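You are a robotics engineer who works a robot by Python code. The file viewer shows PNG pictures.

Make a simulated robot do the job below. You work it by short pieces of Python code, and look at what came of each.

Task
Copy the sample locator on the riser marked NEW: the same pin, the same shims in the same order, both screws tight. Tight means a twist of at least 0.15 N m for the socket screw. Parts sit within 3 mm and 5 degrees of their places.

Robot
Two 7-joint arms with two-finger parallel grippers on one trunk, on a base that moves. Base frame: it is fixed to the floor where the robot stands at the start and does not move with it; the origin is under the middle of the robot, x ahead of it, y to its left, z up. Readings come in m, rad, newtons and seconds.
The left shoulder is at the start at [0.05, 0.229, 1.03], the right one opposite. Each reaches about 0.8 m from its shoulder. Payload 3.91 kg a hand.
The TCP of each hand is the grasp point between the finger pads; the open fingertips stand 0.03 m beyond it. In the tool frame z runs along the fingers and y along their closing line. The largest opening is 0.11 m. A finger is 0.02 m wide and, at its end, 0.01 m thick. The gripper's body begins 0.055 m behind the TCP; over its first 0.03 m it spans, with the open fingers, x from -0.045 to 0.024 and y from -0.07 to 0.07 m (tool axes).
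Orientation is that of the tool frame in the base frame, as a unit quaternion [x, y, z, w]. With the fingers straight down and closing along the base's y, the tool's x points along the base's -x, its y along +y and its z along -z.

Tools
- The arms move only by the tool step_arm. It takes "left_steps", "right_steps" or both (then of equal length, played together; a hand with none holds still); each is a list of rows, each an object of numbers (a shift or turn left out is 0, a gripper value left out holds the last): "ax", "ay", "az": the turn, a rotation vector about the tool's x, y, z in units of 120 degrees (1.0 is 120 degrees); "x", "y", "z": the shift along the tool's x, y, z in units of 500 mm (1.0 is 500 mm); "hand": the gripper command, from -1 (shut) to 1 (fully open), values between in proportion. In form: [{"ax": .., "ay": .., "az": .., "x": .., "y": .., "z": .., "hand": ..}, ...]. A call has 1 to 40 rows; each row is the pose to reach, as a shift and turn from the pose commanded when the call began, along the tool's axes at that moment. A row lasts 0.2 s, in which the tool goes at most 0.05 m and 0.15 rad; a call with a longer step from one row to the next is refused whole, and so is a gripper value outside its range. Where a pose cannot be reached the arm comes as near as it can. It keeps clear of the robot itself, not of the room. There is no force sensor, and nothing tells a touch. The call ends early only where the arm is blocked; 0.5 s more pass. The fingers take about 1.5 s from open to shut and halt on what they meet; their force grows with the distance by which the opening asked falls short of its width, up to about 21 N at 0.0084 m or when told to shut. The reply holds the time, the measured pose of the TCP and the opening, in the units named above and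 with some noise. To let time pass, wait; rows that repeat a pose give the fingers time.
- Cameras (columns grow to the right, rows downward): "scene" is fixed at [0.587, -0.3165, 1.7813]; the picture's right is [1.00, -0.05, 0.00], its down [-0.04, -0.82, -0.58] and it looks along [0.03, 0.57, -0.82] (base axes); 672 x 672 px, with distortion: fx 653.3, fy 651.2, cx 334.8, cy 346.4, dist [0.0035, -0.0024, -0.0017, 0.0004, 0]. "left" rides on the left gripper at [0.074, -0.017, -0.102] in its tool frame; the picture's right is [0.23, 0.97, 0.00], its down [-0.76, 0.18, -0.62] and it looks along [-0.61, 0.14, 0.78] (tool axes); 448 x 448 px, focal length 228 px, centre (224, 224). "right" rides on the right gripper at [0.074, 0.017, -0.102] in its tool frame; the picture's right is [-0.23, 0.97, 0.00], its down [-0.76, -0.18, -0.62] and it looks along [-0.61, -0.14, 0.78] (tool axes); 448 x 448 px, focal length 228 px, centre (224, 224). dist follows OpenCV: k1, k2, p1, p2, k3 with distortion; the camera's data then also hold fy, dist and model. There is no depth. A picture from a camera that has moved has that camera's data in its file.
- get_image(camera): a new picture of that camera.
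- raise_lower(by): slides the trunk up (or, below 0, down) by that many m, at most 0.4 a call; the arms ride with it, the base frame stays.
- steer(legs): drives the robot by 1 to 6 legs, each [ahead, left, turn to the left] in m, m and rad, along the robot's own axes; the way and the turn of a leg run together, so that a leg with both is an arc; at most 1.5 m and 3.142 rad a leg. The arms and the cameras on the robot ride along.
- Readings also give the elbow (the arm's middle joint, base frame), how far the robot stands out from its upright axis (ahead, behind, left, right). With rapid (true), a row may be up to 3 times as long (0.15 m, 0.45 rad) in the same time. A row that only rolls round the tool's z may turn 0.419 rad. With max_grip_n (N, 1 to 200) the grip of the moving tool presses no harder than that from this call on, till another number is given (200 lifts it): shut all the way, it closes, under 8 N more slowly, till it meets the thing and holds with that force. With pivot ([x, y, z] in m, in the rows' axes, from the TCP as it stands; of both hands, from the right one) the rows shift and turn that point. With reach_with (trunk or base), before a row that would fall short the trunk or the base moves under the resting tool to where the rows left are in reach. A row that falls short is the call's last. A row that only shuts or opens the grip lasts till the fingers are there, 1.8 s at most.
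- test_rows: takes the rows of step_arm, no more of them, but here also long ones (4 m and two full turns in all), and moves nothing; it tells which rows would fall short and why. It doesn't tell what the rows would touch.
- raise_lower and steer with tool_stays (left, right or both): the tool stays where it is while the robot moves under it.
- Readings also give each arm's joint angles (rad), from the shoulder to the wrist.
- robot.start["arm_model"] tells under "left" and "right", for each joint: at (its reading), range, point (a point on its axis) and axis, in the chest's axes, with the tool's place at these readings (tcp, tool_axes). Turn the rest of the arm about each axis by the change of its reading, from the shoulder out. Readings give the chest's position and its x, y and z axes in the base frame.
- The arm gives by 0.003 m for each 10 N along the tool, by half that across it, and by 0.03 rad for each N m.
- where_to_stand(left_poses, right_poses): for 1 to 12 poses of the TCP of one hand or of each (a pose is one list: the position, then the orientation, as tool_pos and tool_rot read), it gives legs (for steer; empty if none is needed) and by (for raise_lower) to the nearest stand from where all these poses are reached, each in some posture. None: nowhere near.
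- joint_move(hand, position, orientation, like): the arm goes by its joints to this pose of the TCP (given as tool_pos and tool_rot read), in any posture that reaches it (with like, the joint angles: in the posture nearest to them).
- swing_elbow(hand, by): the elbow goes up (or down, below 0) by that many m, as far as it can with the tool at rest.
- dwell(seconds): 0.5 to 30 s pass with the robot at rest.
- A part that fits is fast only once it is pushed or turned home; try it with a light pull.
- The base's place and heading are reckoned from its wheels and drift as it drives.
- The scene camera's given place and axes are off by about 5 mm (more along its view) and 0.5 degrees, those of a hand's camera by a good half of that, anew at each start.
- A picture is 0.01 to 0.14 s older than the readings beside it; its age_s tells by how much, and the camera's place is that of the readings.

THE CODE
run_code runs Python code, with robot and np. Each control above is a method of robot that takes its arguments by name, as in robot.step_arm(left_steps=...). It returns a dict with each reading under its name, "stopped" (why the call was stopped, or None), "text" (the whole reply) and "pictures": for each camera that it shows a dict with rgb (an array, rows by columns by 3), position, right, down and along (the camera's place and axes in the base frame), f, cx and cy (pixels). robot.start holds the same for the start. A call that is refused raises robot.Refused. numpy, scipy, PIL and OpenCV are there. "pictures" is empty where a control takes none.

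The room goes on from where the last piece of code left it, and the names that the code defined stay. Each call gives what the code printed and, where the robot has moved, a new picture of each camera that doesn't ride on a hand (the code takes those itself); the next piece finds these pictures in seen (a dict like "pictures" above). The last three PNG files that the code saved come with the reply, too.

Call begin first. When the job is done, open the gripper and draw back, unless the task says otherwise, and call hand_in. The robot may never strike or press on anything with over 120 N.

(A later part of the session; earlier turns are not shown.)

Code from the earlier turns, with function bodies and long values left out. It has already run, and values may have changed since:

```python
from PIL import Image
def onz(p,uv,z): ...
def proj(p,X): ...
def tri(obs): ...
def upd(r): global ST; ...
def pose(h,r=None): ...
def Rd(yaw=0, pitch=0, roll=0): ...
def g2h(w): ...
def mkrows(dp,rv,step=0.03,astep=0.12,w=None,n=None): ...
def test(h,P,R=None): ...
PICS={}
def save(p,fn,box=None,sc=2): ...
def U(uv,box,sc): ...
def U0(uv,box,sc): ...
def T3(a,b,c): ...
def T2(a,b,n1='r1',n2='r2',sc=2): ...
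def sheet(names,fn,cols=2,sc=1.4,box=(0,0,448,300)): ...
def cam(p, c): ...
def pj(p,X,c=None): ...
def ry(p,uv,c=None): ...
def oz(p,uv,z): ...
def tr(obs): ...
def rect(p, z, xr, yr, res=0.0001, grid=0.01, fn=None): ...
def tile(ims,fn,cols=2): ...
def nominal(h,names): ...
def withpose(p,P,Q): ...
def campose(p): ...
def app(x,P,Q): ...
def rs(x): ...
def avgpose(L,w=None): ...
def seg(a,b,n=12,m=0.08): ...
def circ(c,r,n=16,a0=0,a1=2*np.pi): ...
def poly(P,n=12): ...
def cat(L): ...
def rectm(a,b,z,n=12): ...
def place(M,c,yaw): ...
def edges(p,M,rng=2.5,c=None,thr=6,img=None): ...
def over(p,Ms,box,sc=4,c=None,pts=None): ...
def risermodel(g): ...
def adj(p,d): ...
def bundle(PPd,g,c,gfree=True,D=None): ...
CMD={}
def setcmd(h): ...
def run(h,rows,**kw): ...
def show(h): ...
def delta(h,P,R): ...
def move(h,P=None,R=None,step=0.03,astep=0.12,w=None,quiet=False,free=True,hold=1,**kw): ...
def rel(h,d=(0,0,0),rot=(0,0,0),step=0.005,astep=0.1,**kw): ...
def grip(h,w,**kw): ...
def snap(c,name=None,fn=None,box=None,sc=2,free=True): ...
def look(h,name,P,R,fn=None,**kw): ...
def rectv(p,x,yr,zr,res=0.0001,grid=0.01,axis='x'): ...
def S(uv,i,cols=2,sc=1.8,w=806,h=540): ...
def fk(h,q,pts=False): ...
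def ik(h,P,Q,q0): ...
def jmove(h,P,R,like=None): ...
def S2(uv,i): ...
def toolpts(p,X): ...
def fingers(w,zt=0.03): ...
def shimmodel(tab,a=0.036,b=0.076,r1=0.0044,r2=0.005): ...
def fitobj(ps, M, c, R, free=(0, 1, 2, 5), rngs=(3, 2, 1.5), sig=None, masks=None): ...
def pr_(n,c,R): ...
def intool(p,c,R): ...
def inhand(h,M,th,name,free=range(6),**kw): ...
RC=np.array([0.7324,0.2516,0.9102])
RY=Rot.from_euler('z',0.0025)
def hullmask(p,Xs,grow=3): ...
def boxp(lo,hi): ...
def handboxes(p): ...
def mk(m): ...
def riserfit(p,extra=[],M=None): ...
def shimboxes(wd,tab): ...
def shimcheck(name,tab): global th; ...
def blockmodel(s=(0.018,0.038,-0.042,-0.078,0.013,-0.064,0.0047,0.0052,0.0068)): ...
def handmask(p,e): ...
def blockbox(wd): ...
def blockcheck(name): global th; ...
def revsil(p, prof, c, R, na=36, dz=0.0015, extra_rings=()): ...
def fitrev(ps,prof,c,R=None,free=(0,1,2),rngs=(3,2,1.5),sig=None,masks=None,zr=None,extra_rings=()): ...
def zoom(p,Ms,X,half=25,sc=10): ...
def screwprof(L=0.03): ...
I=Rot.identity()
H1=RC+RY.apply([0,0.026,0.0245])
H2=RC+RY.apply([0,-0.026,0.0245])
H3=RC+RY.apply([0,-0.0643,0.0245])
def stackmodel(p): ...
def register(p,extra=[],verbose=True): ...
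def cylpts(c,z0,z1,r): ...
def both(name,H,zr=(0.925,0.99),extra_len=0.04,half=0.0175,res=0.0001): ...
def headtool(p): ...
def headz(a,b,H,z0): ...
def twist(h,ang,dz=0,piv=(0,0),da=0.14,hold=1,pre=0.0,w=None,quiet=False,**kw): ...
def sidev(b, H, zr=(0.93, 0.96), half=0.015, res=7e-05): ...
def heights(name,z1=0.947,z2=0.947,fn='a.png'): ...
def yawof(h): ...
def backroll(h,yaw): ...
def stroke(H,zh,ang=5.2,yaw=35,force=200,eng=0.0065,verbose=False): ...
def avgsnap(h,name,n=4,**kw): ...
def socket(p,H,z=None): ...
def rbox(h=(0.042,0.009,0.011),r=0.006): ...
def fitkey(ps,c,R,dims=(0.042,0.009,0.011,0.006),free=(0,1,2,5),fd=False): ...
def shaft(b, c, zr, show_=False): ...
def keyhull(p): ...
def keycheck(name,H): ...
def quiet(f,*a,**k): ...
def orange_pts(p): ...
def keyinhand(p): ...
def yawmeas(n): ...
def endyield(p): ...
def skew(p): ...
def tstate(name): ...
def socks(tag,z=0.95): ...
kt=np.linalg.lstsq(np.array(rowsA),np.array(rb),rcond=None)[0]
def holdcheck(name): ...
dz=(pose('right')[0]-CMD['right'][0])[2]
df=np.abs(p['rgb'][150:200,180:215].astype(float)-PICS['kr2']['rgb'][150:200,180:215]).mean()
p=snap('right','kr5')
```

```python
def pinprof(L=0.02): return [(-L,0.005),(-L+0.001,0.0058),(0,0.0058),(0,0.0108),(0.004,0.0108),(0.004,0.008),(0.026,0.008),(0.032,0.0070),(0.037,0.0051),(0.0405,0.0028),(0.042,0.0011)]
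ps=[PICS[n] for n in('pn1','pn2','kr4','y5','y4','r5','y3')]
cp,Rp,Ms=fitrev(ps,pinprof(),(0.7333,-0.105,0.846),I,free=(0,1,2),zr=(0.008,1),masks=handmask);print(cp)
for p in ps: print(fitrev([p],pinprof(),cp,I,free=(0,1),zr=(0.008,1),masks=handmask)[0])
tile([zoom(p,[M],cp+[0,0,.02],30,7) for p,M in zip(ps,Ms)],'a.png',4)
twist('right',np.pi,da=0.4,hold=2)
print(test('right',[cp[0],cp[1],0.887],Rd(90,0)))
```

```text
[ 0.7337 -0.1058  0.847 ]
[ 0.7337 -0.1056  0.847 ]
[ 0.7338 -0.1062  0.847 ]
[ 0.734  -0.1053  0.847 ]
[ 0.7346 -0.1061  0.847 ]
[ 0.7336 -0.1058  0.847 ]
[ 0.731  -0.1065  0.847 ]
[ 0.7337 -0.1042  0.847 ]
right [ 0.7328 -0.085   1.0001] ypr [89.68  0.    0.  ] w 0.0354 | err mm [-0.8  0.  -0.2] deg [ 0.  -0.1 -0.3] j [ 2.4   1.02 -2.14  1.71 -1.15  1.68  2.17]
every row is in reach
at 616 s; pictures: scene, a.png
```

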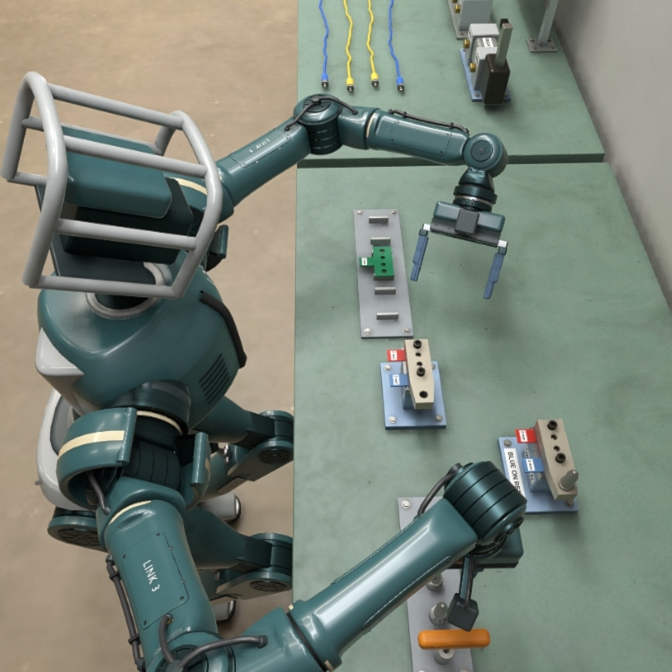

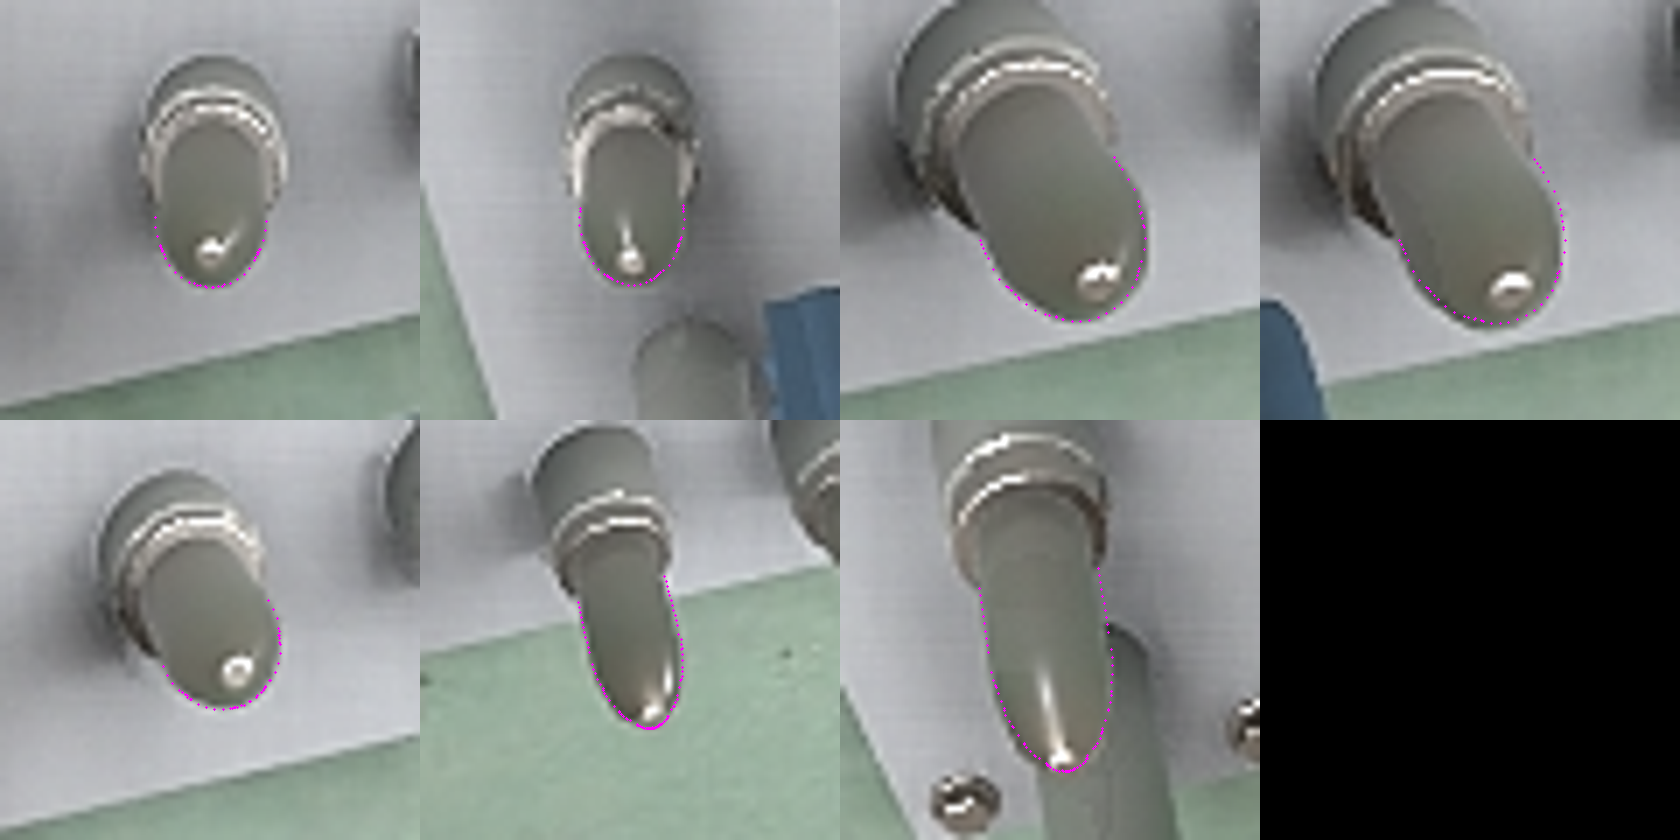

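```python
cp=np.array([0.7336,-0.1056,0.8468])
move('right',[cp[0],cp[1],0.99],Rd(90,0),step=0.01,w=0.03)
pa=look('right','pn3',[cp[0],cp[1],0.975],Rd(90,0),step=0.01)
look('right','pn4',[cp[0],cp[1],0.912],Rd(90,0),step=0.008)
for n in ('pn3','pn4'):
    p=PICS[n];print(intool(p,*fitrev([p],pinprof(),cp,I,free=(0,1),zr=(0.008,1),masks=handmask)[:2])[0])
sheet(['pn3','pn4'],'a.png',2,1.9)
```

```text
right [ 0.7333 -0.1052  0.9915] ypr [89.68 -0.08  0.08] w 0.0305 | err mm [-0.3  0.4  1.5] deg [ 0.1  0.1 -0.3] j [ 2.39  1.07 -2.15  1.71 -1.19  1.68  2.13]
right [ 0.7326 -0.1062  0.975 ] ypr [90.16 -0.16 -0.  ] w 0.0305 | err mm [-1.  -0.6  0. ] deg [ 0.2 -0.   0.2] j [ 2.37  1.09 -2.16  1.73 -1.21  1.66  2.12]
right [ 0.7335 -0.1071  0.9123] ypr [90.16 -0.16 -0.  ] w 0.0305 | err mm [-0.1 -1.5  0.3] deg [ 0.2 -0.   0.2] j [ 2.22  1.14 -2.15  1.8  -1.31  1.54  2.15]
[ 0.0011 -0.001   0.1277]
[-0.0013 -0.0001  0.0654]
at 621 s; pictures: scene, a.png
```

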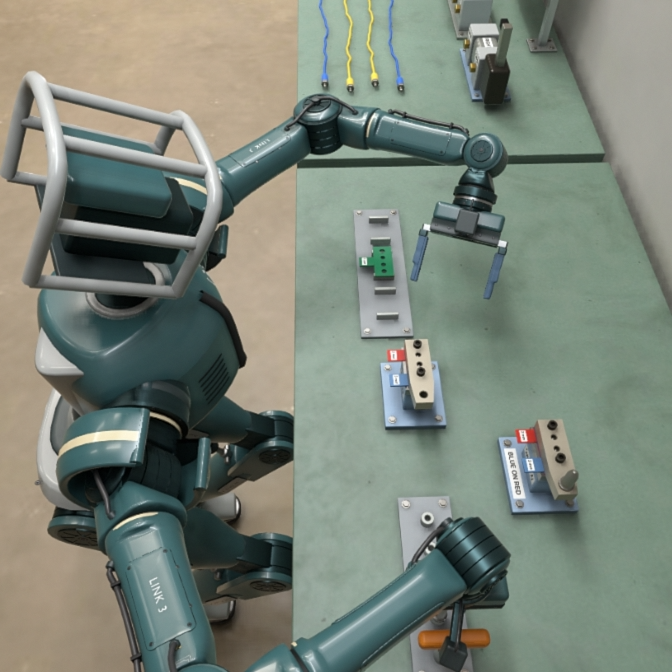

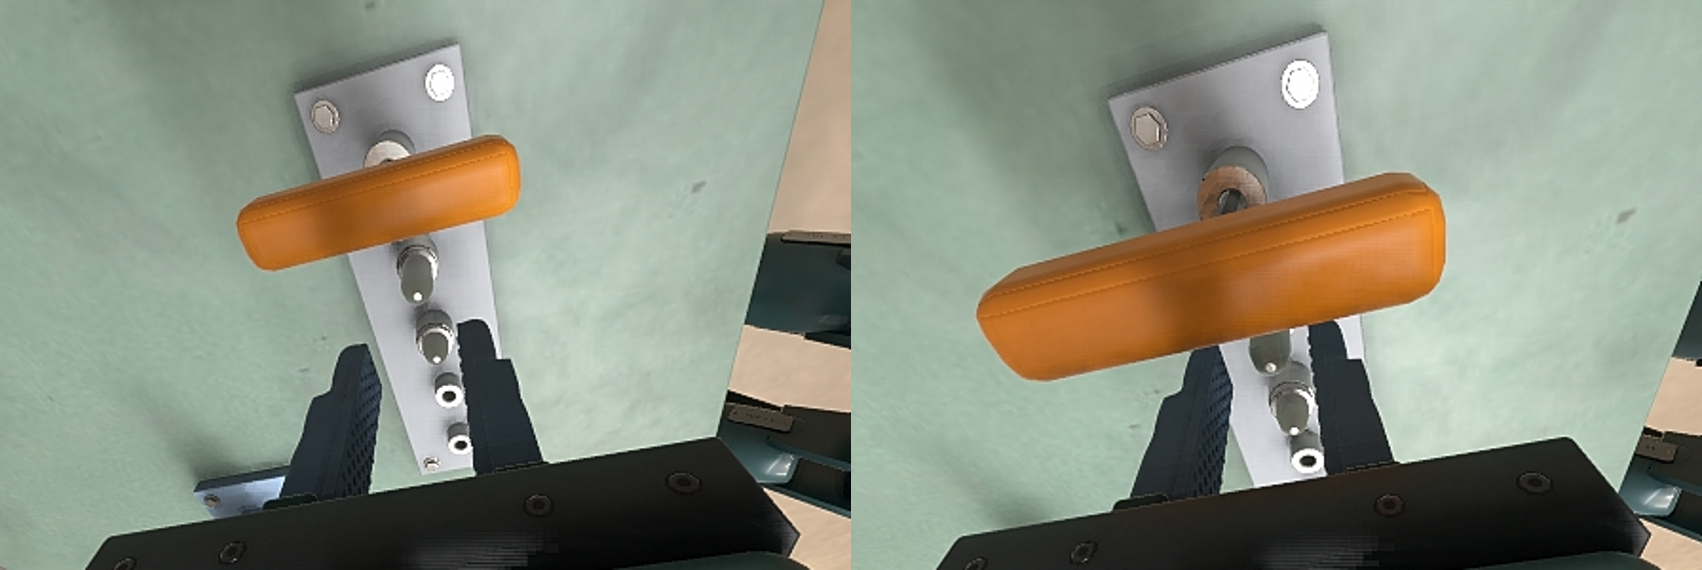

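```python
rel('right',(0.0001,0.0007,-0.0245),step=0.004,hold=2)
grip('right',0)
rel('right',(0,0,0.006),step=0.002,hold=2)
rel('right',(0,0,0.04),step=0.005,hold=1)
move('right',[cp[0],cp[1]+0.03,1.02],step=0.015,hold=2)
p=snap('right','pn5');P,Q=campose(p)
c_,R_,Ms=fitrev([p],pinprof(),P+Q.apply([0,0,0.0407]),I,free=(0,1),masks=handmask);print(intool(p,c_,R_)[0])
Image.fromarray(zoom(p,Ms,c_+[0,0,.015],50,9)).save('a.png')
```

```text
right [ 0.7348 -0.1052  0.887 ] ypr [90.16  0.    0.  ] w 0.0305 | err mm [ 1.1  0.1 -0.6] deg [-0.  -0.   0.1] j [ 2.18  1.14 -2.17  1.82 -1.35  1.48  2.16]
right [ 0.7347 -0.1052  0.887 ] ypr [90.16  0.    0.  ] w 0.0148 | err mm [ 1.   0.1 -0.6] deg [-0.  -0.   0.1] j [ 2.18  1.14 -2.17  1.82 -1.35  1.48  2.16]
right [ 0.7335 -0.1051  0.8944] ypr [90.16 -0.16 -0.  ] w 0.0148 | err mm [-0.2  0.2  0.8] deg [0.1 0.  0.1] j [ 2.18  1.14 -2.16  1.81 -1.34  1.5   2.16]
right [ 0.734  -0.1047  0.9328] ypr [90.16  0.    0.  ] w 0.0148 | err mm [ 0.3  0.6 -0.8] deg [-0.  -0.   0.1] j [ 2.24  1.13 -2.11  1.78 -1.29  1.59  2.15]
right [ 0.7328 -0.0753  1.0197] ypr [90.16  0.    0.  ] w 0.0148 | err mm [-0.8  0.3 -0.3] deg [-0.  -0.   0.1] j [ 2.36  1.01 -2.03  1.69 -1.15  1.75  2.2 ]
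[-0.0003 -0.0002  0.0407]
at 629 s; pictures: scene, a.png
```

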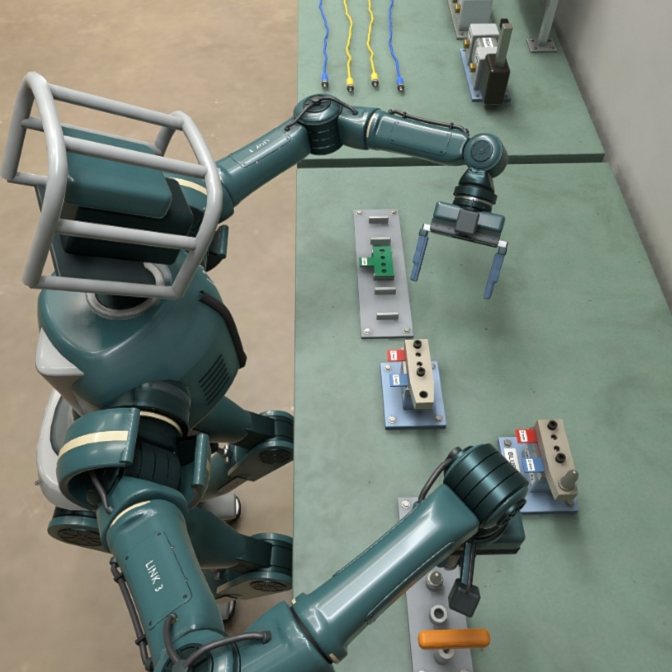

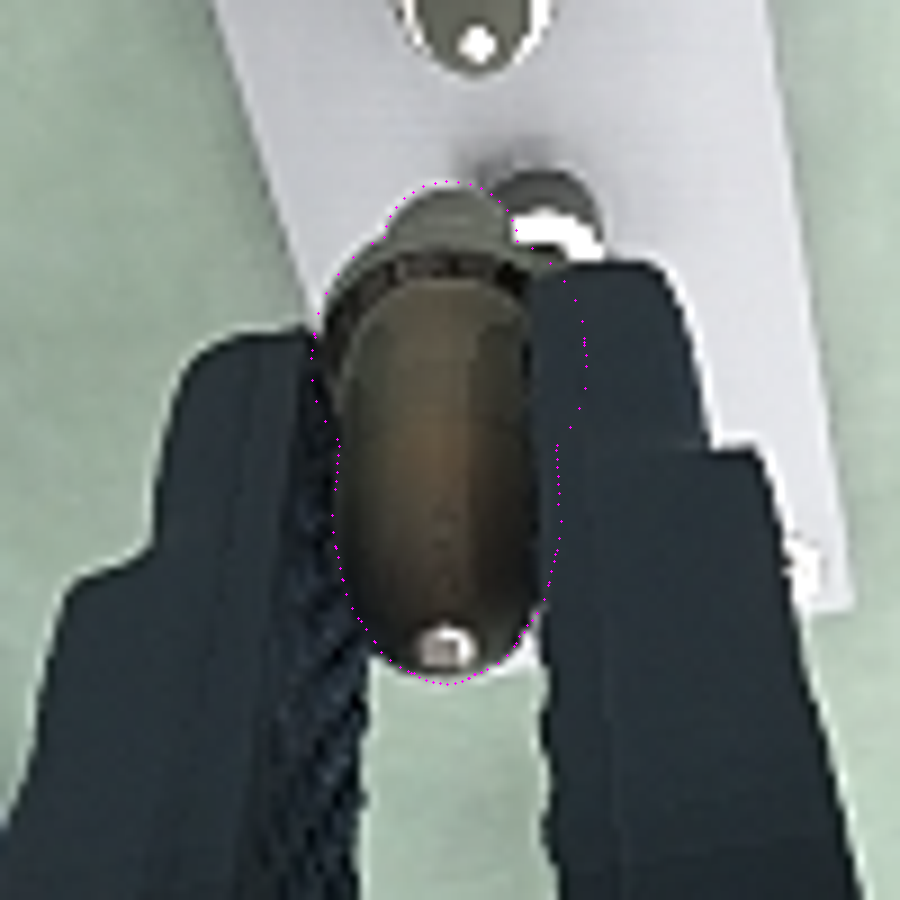

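```python
backroll('right',0)
move('right',[0.733,0.05,1.03],Rd(0,0))
move('right',[H3[0],H3[1],1.025],Rd(0,0),step=0.02)
move('right',[H3[0],H3[1],1.002],Rd(0,0),step=0.006,hold=3,free=False)
def pincheck(name,zr=(0.93,0.985)):
    p=avgsnap('right',name,2,free=False);q=avgsnap('left',name+'l',2);c0=toolpts(p,[0,0,0.0407])
    ex=[cylpts(h_,0,0.008,0.007) for h_ in (H1,H2)]+[cylpts(c0,-0.02,0.042,0.011)]
    a=register(p,ex);b=register(q,ex+handboxes(p),False);PICS[name]=a;PICS[name+'l']=b
    P,Q=campose(a);c_,R_,Ms=fitrev([a],pinprof(0.019),P+Q.apply([0,0,0.0407]),I,free=(0,1),masks=handmask);print('in tool',np.round(intool(a,c_,R_)[0]*1000,1),'collar rel hole',np.round((c_-H3)*1000,1))
    tile([sidev(b,H3,zr,0.015,0.00008),sidev(a,H3,zr,0.015,0.00008),zoom(a,[circ(H3,0.0062,24)],H3+[0,0,.008],28,12)],'a.png',3)
    return a,b
a,b=pincheck('pn6')
```

```text
right [0.7315 0.0511 1.0278] ypr [-0.23  0.    0.23] w 0.0148 | err mm [-1.5  1.1 -2.2] deg [ 0.2  0.  -0.2] j [ 2.08  0.77 -1.63  1.72 -1.16  1.8  -2.15]
right [0.7338 0.1876 1.0245] ypr [-0.23  0.    0.11] w 0.0148 | err mm [ 1.2  0.3 -0.5] deg [ 0.1 -0.  -0.2] j [ 2.05  0.4  -1.61  1.57 -1.13  1.72 -1.93]
right [0.7323 0.1857 1.0019] ypr [ 0.11 -0.    0.11] w 0.0148 | err mm [-0.3 -1.6 -0.1] deg [0.1 0.  0.1] j [ 2.04  0.41 -1.64  1.62 -1.14  1.66 -1.93]
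reg right [ 0.8  0.1 -1.5] [-0.11  0.24  0.2 ] tcp [0.7316 0.1862 1.0037] [-0.04 -0.25  0.25]
in tool [-0.8  0.3 40.7] collar rel hole [-0.1 -0.6 28.3]
at 637 s; pictures: scene
```

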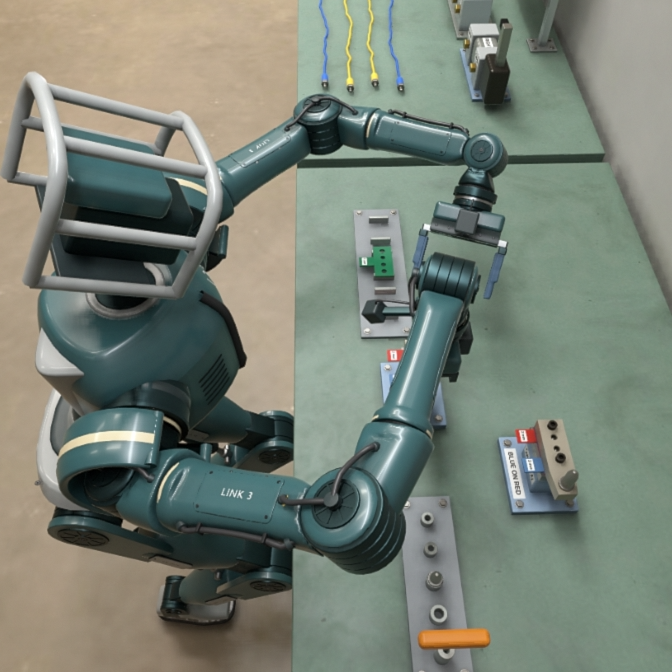

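View /workdir/runs/start0/a.png

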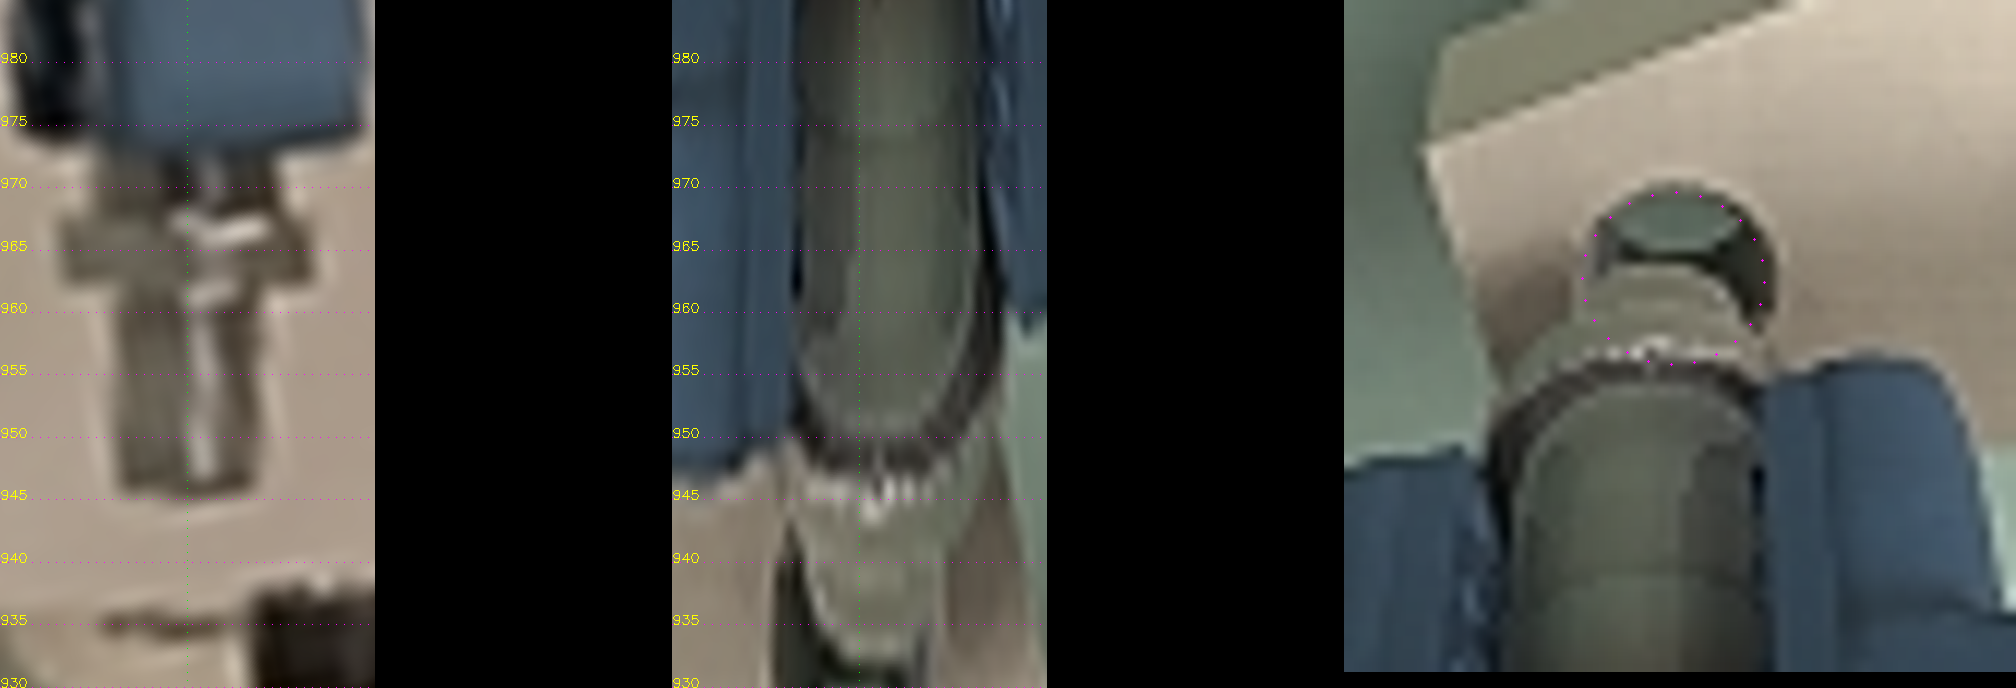

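```python
H3=RC+RY.apply([0,-0.0638,0.0245])
def tile(ims,fn,cols=2):
    rows=[ims[i:i+cols] for i in range(0,len(ims),cols)]
    W=max(sum(i.shape[1] for i in r) for r in rows);Hh=sum(max(i.shape[0] for i in r) for r in rows);S_=Image.new('RGB',(W,Hh));y=0
    for r in rows:
        x=0
        for im in r: S_.paste(Image.fromarray(im),(x,y));x+=im.shape[1]
        y+=max(i.shape[0] for i in r)
    S_.save(fn)
rel('right',(0.0005,0.0014,-0.004),step=0.002,hold=1)
rel('right',(0,0,-0.0045),step=0.002,hold=2)
a,b=pincheck('pn7',(0.925,0.975))
```

```text
right [0.7339 0.1879 0.9973] ypr [ 0.11 -0.    0.11] w 0.0148 | err mm [ 0.8 -0.8 -0.7] deg [0.1 0.  0.1] j [ 2.03  0.41 -1.65  1.62 -1.15  1.66 -1.93]
right [0.7336 0.1881 0.994 ] ypr [ 0.11 -0.    0.11] w 0.0148 | err mm [ 0.5 -0.6  0.5] deg [0.1 0.  0.1] j [ 2.02  0.41 -1.65  1.63 -1.15  1.65 -1.92]
reg right [ 1.5  1.4 -1.2] [-0.1   0.24  0.13] tcp [0.7318 0.1881 0.9948] [ 0.03 -0.29  0.24]
in tool [ 0.7 -0.1 40.7] collar rel hole [-1.3  0.4 19.4]
at 639 s; pictures: scene, a.png
```

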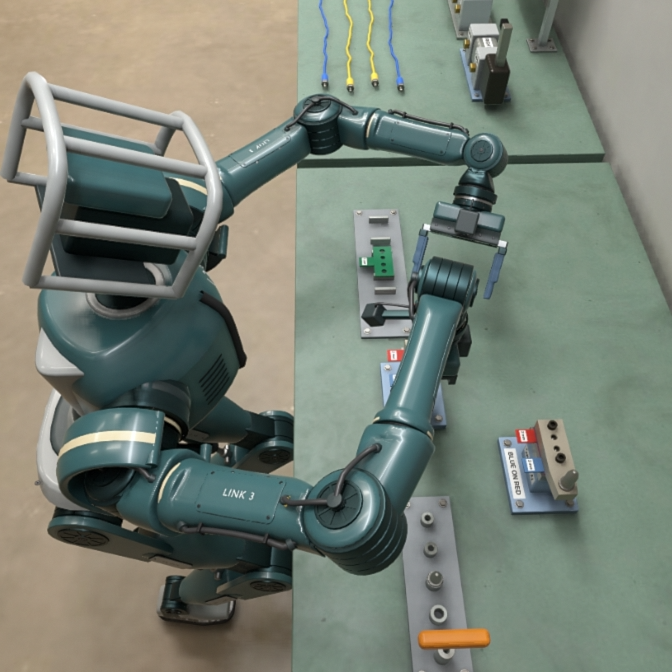

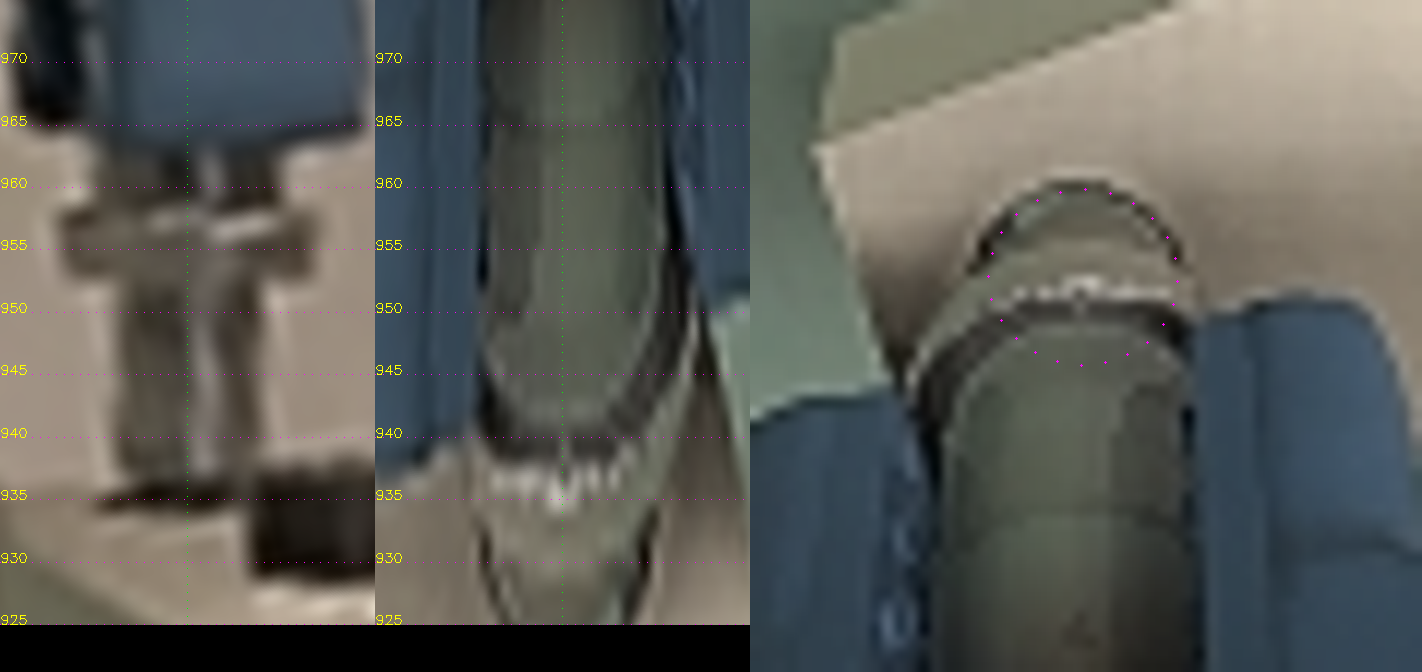

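```python
rel('right',(0.0003,-0.0001,-0.006),step=0.001,hold=2)
a,b=pincheck('pn8',(0.925,0.975))
```

```text
right [0.7338 0.188  0.9882] ypr [ 0.11 -0.    0.11] w 0.0148 | err mm [ 0.4 -0.6  0.7] deg [0.1 0.  0.1] j [ 2.01  0.42 -1.66  1.64 -1.16  1.64 -1.92]
reg right [ 0.4  0.1 -1.7] [-0.12  0.29  0.08] tcp [0.7325 0.1874 0.9889] [ 0.03 -0.3   0.21]
in tool [ 0.1 -0.2 40.7] collar rel hole [ 0.2 -0.5 13.5]
at 641 s; pictures: scene, a.png
```

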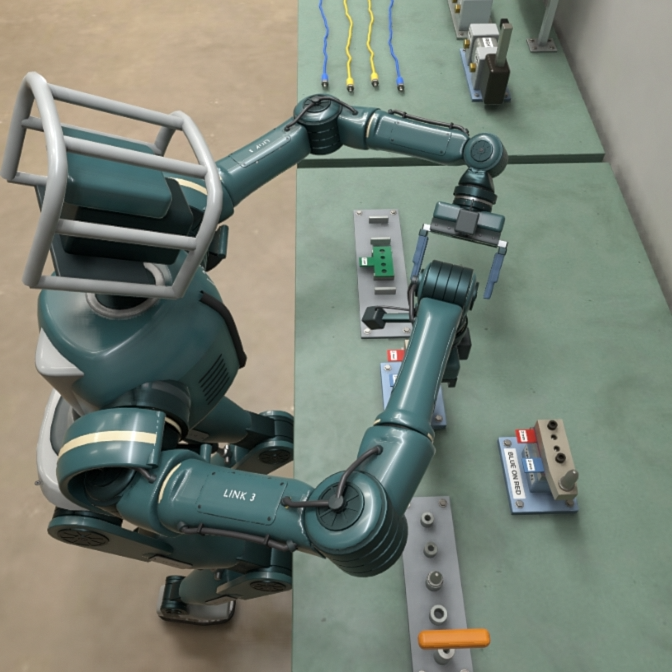

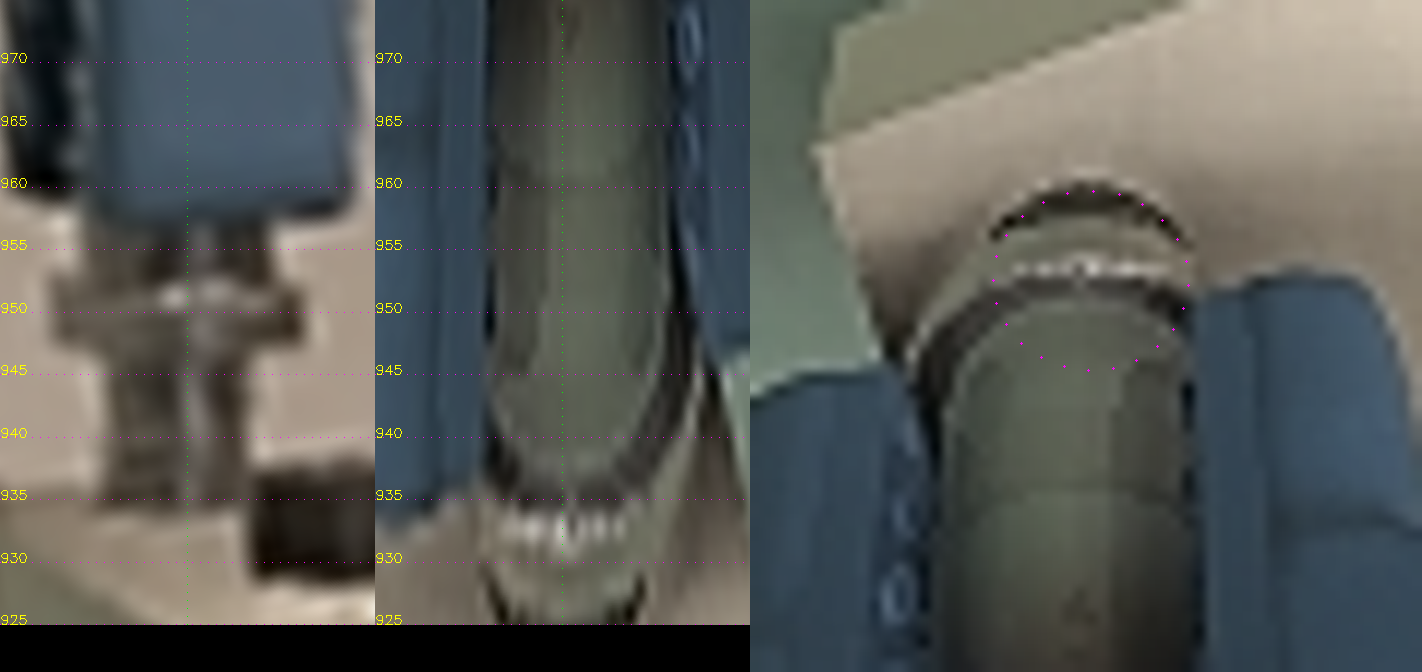

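```python
rel('right',(-0.0003,0.0002,-0.007),step=0.001,hold=2)
a,b=pincheck('pn9',(0.925,0.975));Image.open('a.png').save('b.png')
rel('right',(0,0,-0.0065),step=0.001,hold=2)
a,b=pincheck('pn10',(0.925,0.975))
```

```text
right [0.7337 0.1874 0.9824] ypr [ 0.11 -0.23 -0.11] w 0.0148 | err mm [ 0.6 -1.4  1.9] deg [-0.1 -0.2  0.1] j [ 2.    0.42 -1.66  1.65 -1.18  1.63 -1.92]
reg right [ 0.3  0.4 -1.5] [-0.13  0.23  0.03] tcp [0.7325 0.1876 0.9834] [ 0.04 -0.47  0.05]
in tool [ 0.5 -0.2 40.7] collar rel hole [-0.2 -0.4  8. ]
right [0.7343 0.1875 0.9799] ypr [ 0.11 -0.46  0.11] w 0.0148 | err mm [ 1.2 -1.3  5.9] deg [ 0.1 -0.5  0.1] j [ 2.    0.42 -1.66  1.66 -1.18  1.62 -1.91]
reg right [ 1.7 -0.3 -0.4] [-0.12  0.23  0.04] tcp [0.7323 0.1875 0.9806] [ 0.05 -0.69  0.23]
in tool [ 0.6 -0.4 40.7] collar rel hole [-0.4 -0.5  5.2]
at 645 s; pictures: scene, b.png, a.png
```

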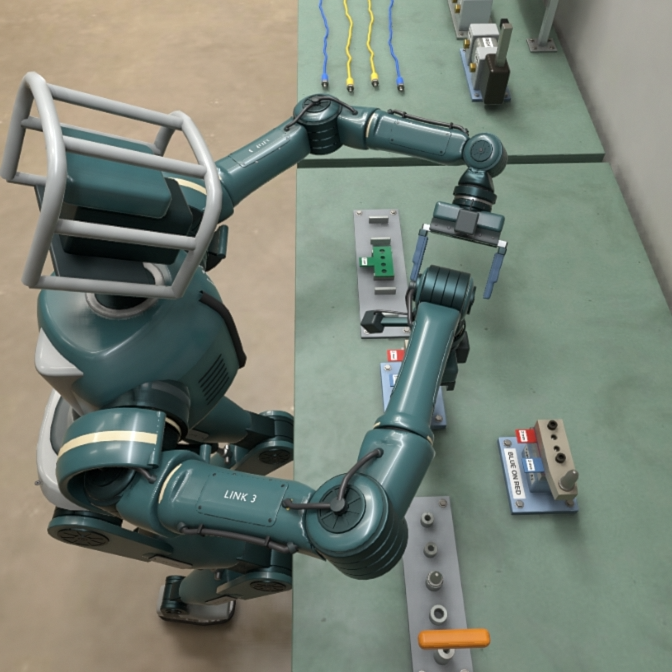

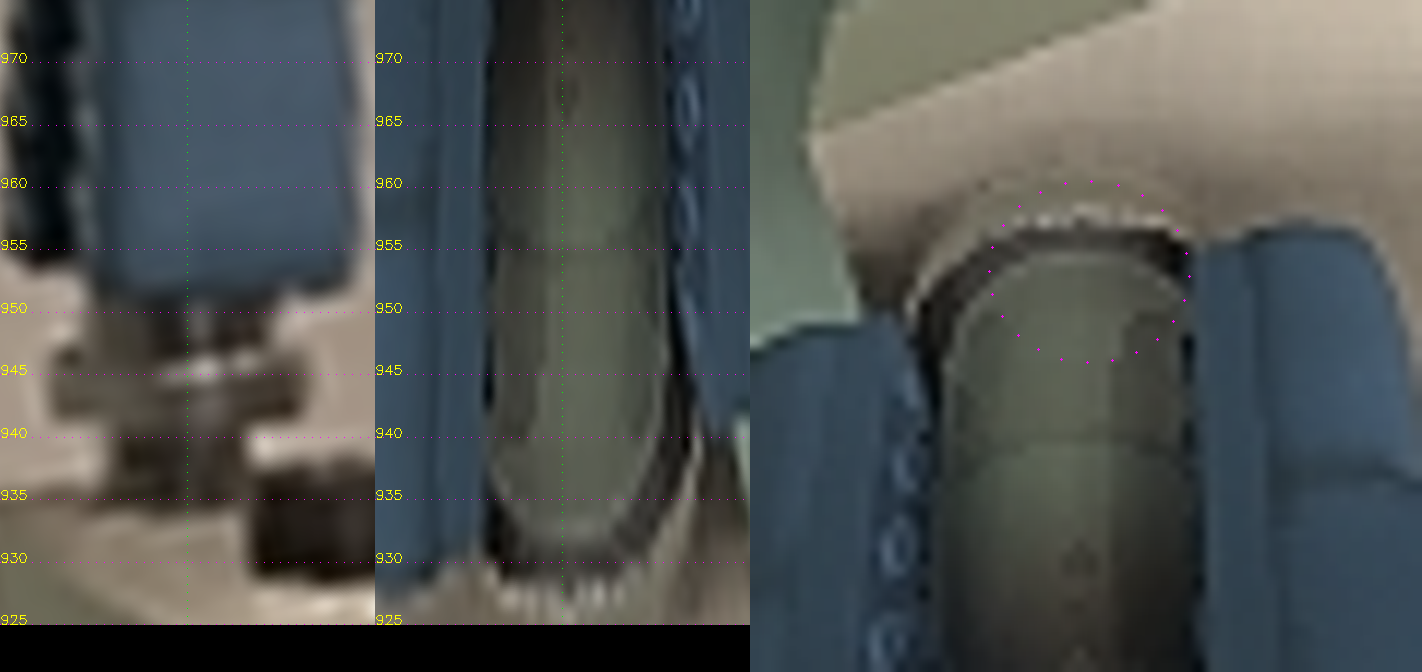

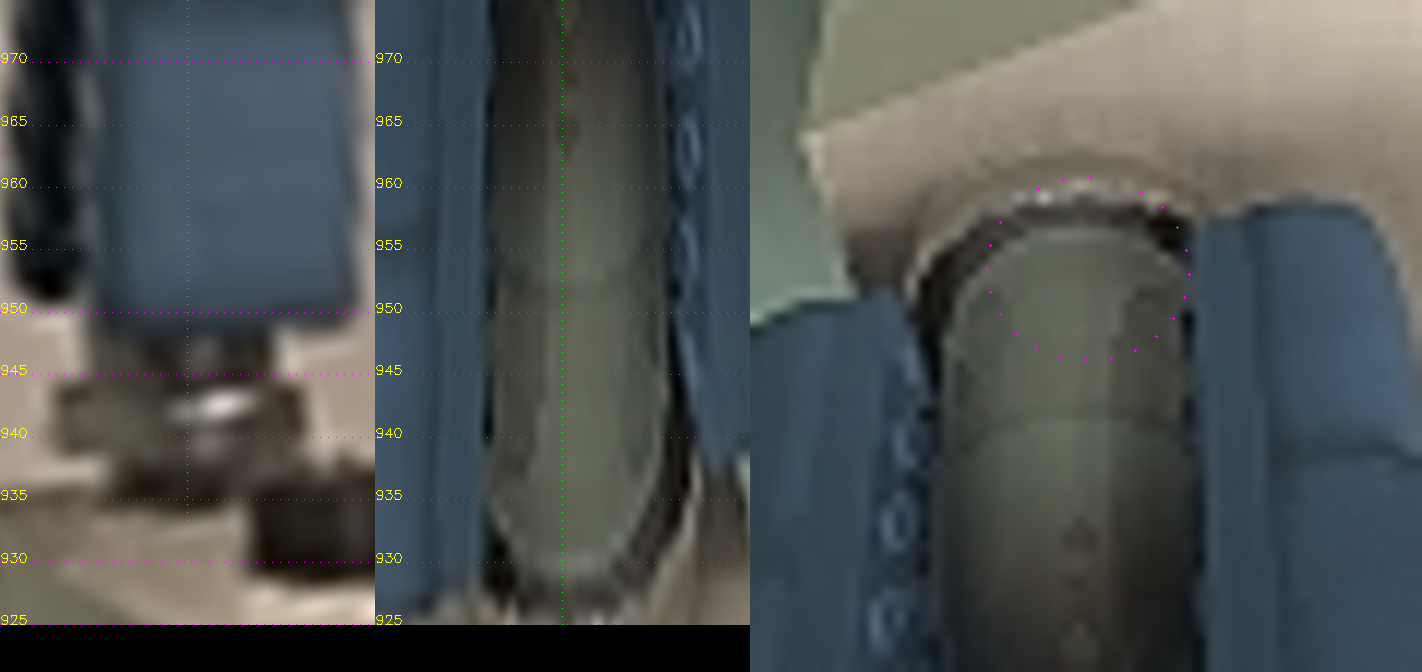

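```python
ims=[]
for i in range(4):
    rel('right',(0,0,-0.002),step=0.001,hold=2)
    q=avgsnap('left','pp%d'%i,2);q=withpose(q,*campose(PICS['pn10l']));ims.append(sidev(q,H3,(0.928,0.962),0.015,0.00008))
tile(ims,'b.png',4)
a,b=pincheck('pn11',(0.925,0.975))
```

```text
right [0.7332 0.1884 0.979 ] ypr [ 0.11 -0.46  0.11] w 0.0148 | err mm [ 0.1 -0.4  7. ] deg [ 0.1 -0.5  0.1] j [ 2.    0.42 -1.66  1.66 -1.18  1.62 -1.91]
right [0.7336 0.1879 0.9768] ypr [ 0.   -0.46 -0.11] w 0.0148 | err mm [ 0.5 -0.9  6.8] deg [-0.1 -0.5  0. ] j [ 1.99  0.42 -1.66  1.66 -1.19  1.62 -1.91]
right [0.7331 0.1879 0.9744] ypr [ 0.   -0.34 -0.11] w 0.0148 | err mm [ 0.  -0.9  6.4] deg [-0.1 -0.3  0. ] j [ 1.99  0.42 -1.66  1.66 -1.19  1.62 -1.91]
right [0.7331 0.188  0.9742] ypr [ 0.   -0.34 -0.11] w 0.0148 | err mm [ 0.  -0.8  8.2] deg [-0.1 -0.3  0. ] j [ 1.99  0.42 -1.66  1.66 -1.19  1.62 -1.91]
reg right [ 0.5 -0.3 -1.5] [-0.02  0.23 -0.01] tcp [0.7324 0.1882 0.9761] [ 0.   -0.69 -0.1 ]
in tool [ 0.4  0.1 40.7] collar rel hole [0.  0.5 0.7]
at 649 s; pictures: scene, b.png, a.png
```

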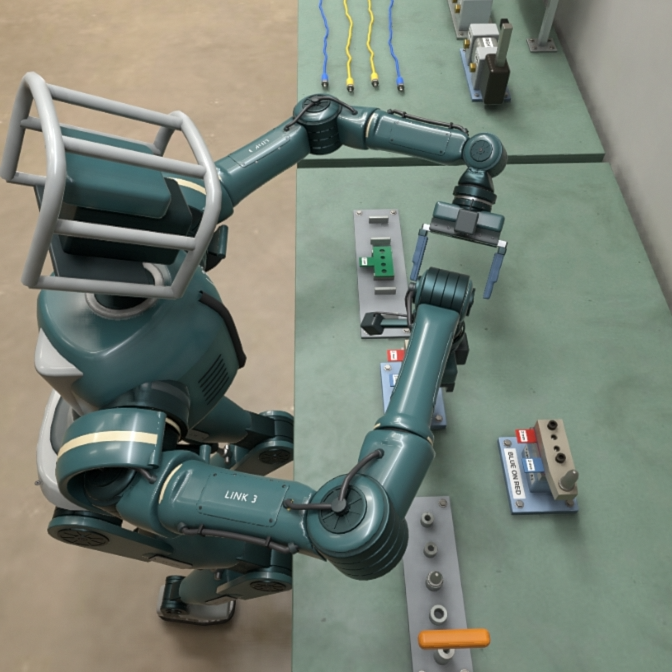

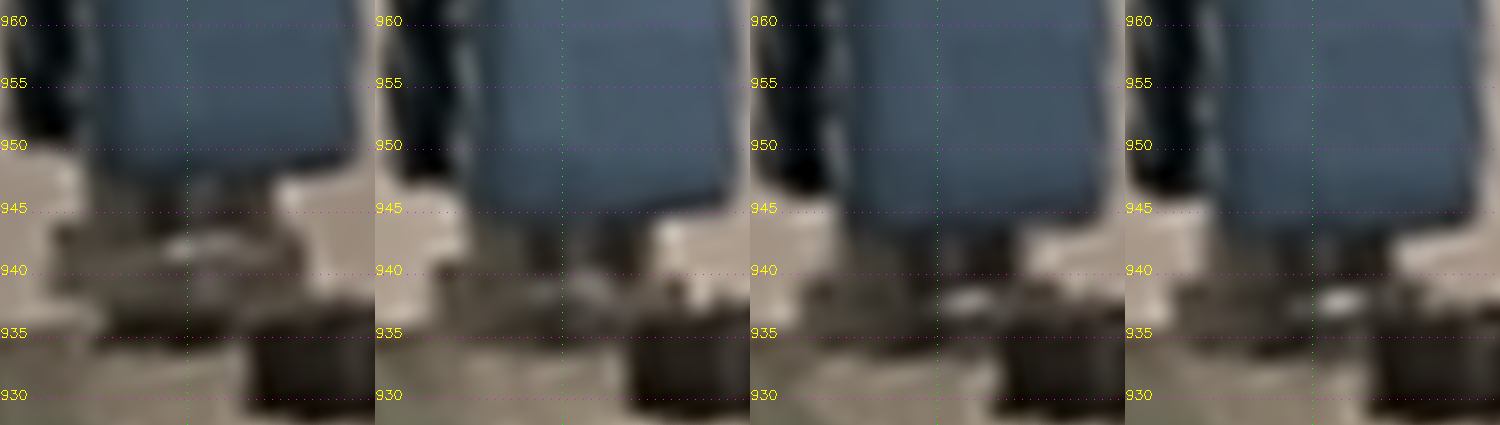

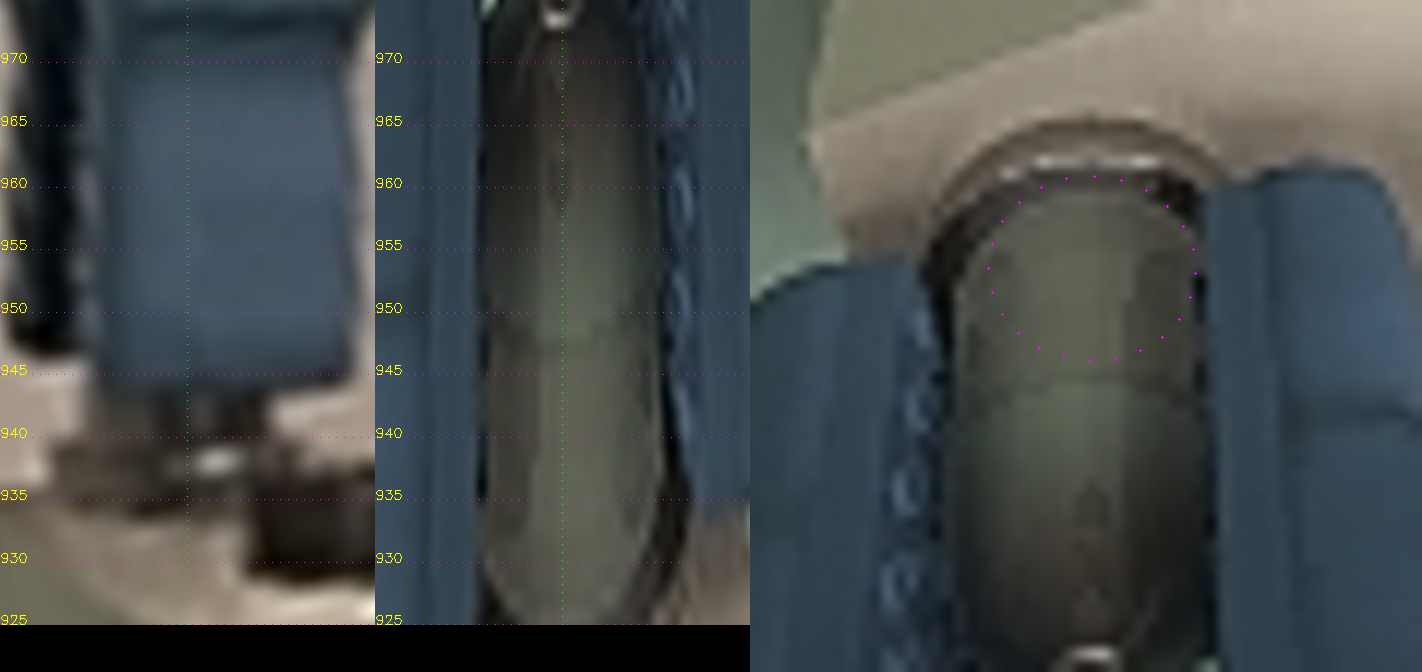

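```python
ims=[]
def sidepin():
    q=avgsnap('left','pp',2);q=withpose(q,*campose(PICS['pn10l']));ims.append(sidev(q,H3,(0.928,0.962),0.015,0.00008))
rel('right',(0,0,-0.0015),step=0.001,hold=2);sidepin()
rel('right',(0,0,0.0095),step=0.002,hold=2);sidepin()
rel('right',(0,0,0.002),step=0.001,hold=3);sidepin()
rel('right',(0,0,-0.002),step=0.001,hold=2);sidepin()
tile(ims,'a.png',4)
```

```text
right [0.7349 0.1872 0.973 ] ypr [ 0.   -0.46 -0.11] w 0.0149 | err mm [ 1.8 -1.6  8.5] deg [-0.1 -0.5  0. ] j [ 1.98  0.42 -1.67  1.66 -1.2   1.61 -1.91]
right [0.7352 0.1873 0.973 ] ypr [ 0.    0.   -0.11] w 0.0148 | err mm [ 2.1 -1.5 -1. ] deg [-0.1  0.   0. ] j [ 1.98  0.42 -1.66  1.66 -1.19  1.62 -1.91]
right [0.7354 0.1871 0.9733] ypr [0.23 0.23 0.12] w 0.0148 | err mm [ 2.3 -1.7 -2.7] deg [0.1 0.2 0.2] j [ 1.98  0.42 -1.66  1.66 -1.19  1.62 -1.91]
right [0.7334 0.1874 0.9732] ypr [0.11 0.11 0.11] w 0.0148 | err mm [ 0.3 -1.4 -0.8] deg [0.1 0.1 0.1] j [ 1.98  0.42 -1.66  1.66 -1.19  1.62 -1.91]
at 654 s; pictures: scene, a.png
```

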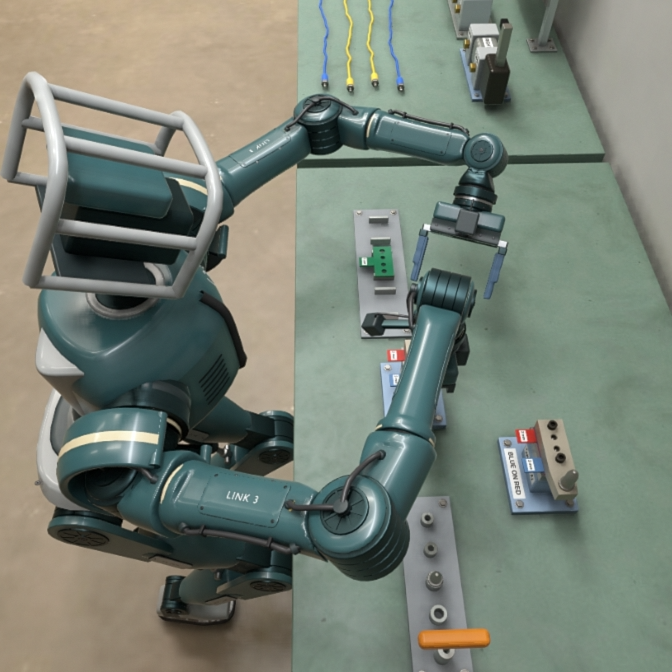

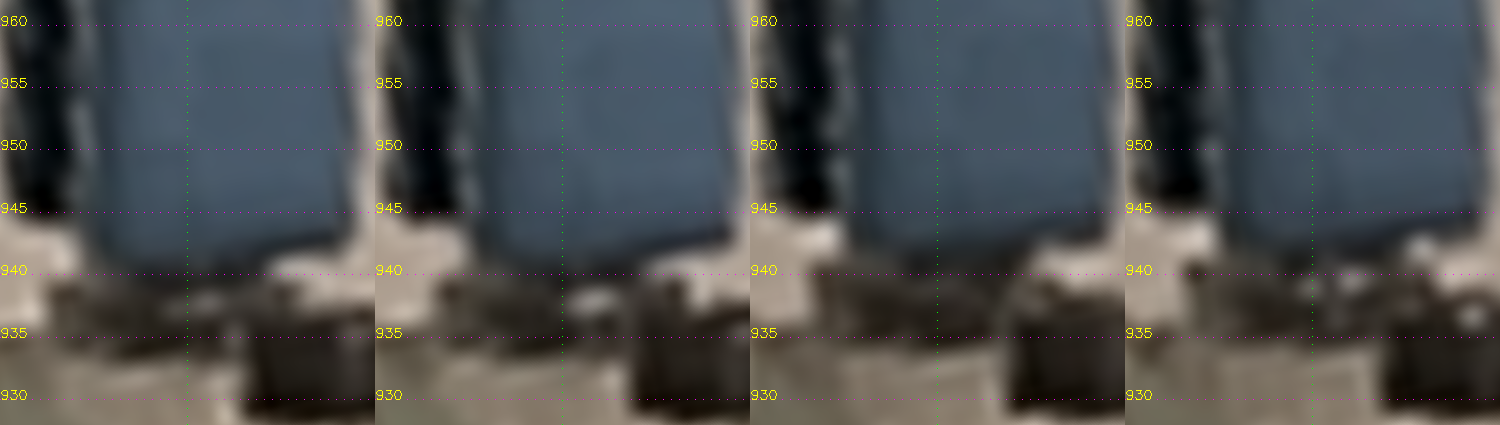

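```python
ims=[]
rel('right',(0,0,-0.0085),step=0.002,hold=3);sidepin()
rel('right',(0,0,0.0065),step=0.002,hold=2);sidepin()
grip('right',0.04);sidepin()
rel('right',(0,0,0.06),step=0.01,hold=2);sidepin()
tile(ims,'b.png',4)
move('right',[0.70,0.22,1.04],Rd(0,0),w=0.11)
look('right','f1',[0.84-0.1795,0.09+0.151,0.98],Rd(0,25))
tile([over(PICS[n],[],(130,60,340,270),4.2)[::-1,::-1] for n in ('s2','f1')],'a.png')
```

```text
right [0.7346 0.1875 0.9729] ypr [ 0.11 -0.46 -0.  ] w 0.0148 | err mm [ 1.5 -1.3  7.4] deg [ 0.  -0.5  0.1] j [ 1.98  0.42 -1.66  1.66 -1.2   1.61 -1.91]
right [0.7348 0.1874 0.9729] ypr [ 0.11 -0.23 -0.  ] w 0.0148 | err mm [ 1.7 -1.4  0.9] deg [ 0.  -0.2  0.1] j [ 1.98  0.42 -1.66  1.66 -1.2   1.62 -1.91]
right [0.7334 0.1875 0.9715] ypr [ 0.11 -0.23 -0.  ] w 0.0397 | err mm [ 0.3 -1.3 -0.5] deg [ 0.  -0.2  0.1] j [ 1.98  0.42 -1.66  1.66 -1.2   1.61 -1.91]
right [0.7318 0.1885 1.0334] ypr [ 0.11 -0.23  0.11] w 0.0397 | err mm [-1.3 -0.3  1.4] deg [ 0.1 -0.2  0.1] j [ 2.07  0.39 -1.61  1.56 -1.11  1.72 -1.95]
right [0.7015 0.2198 1.041 ] ypr [ 0.   -0.23  0.  ] w 0.1099 | err mm [ 1.5 -0.2  1. ] deg [ 0.  -0.2  0. ] j [ 2.1   0.33 -1.58  1.61 -1.07  1.71 -1.83]
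right [0.6615 0.2425 0.981 ] ypr [ -0.18 -25.07   0.27] w 0.1096 | err mm [1.  1.5 1. ] deg [ 0.2 -0.1 -0.1] j [ 2.18  0.31 -1.68  2.08 -1.45  1.44 -1.38]
at 662 s; pictures: scene, b.png, a.png
```

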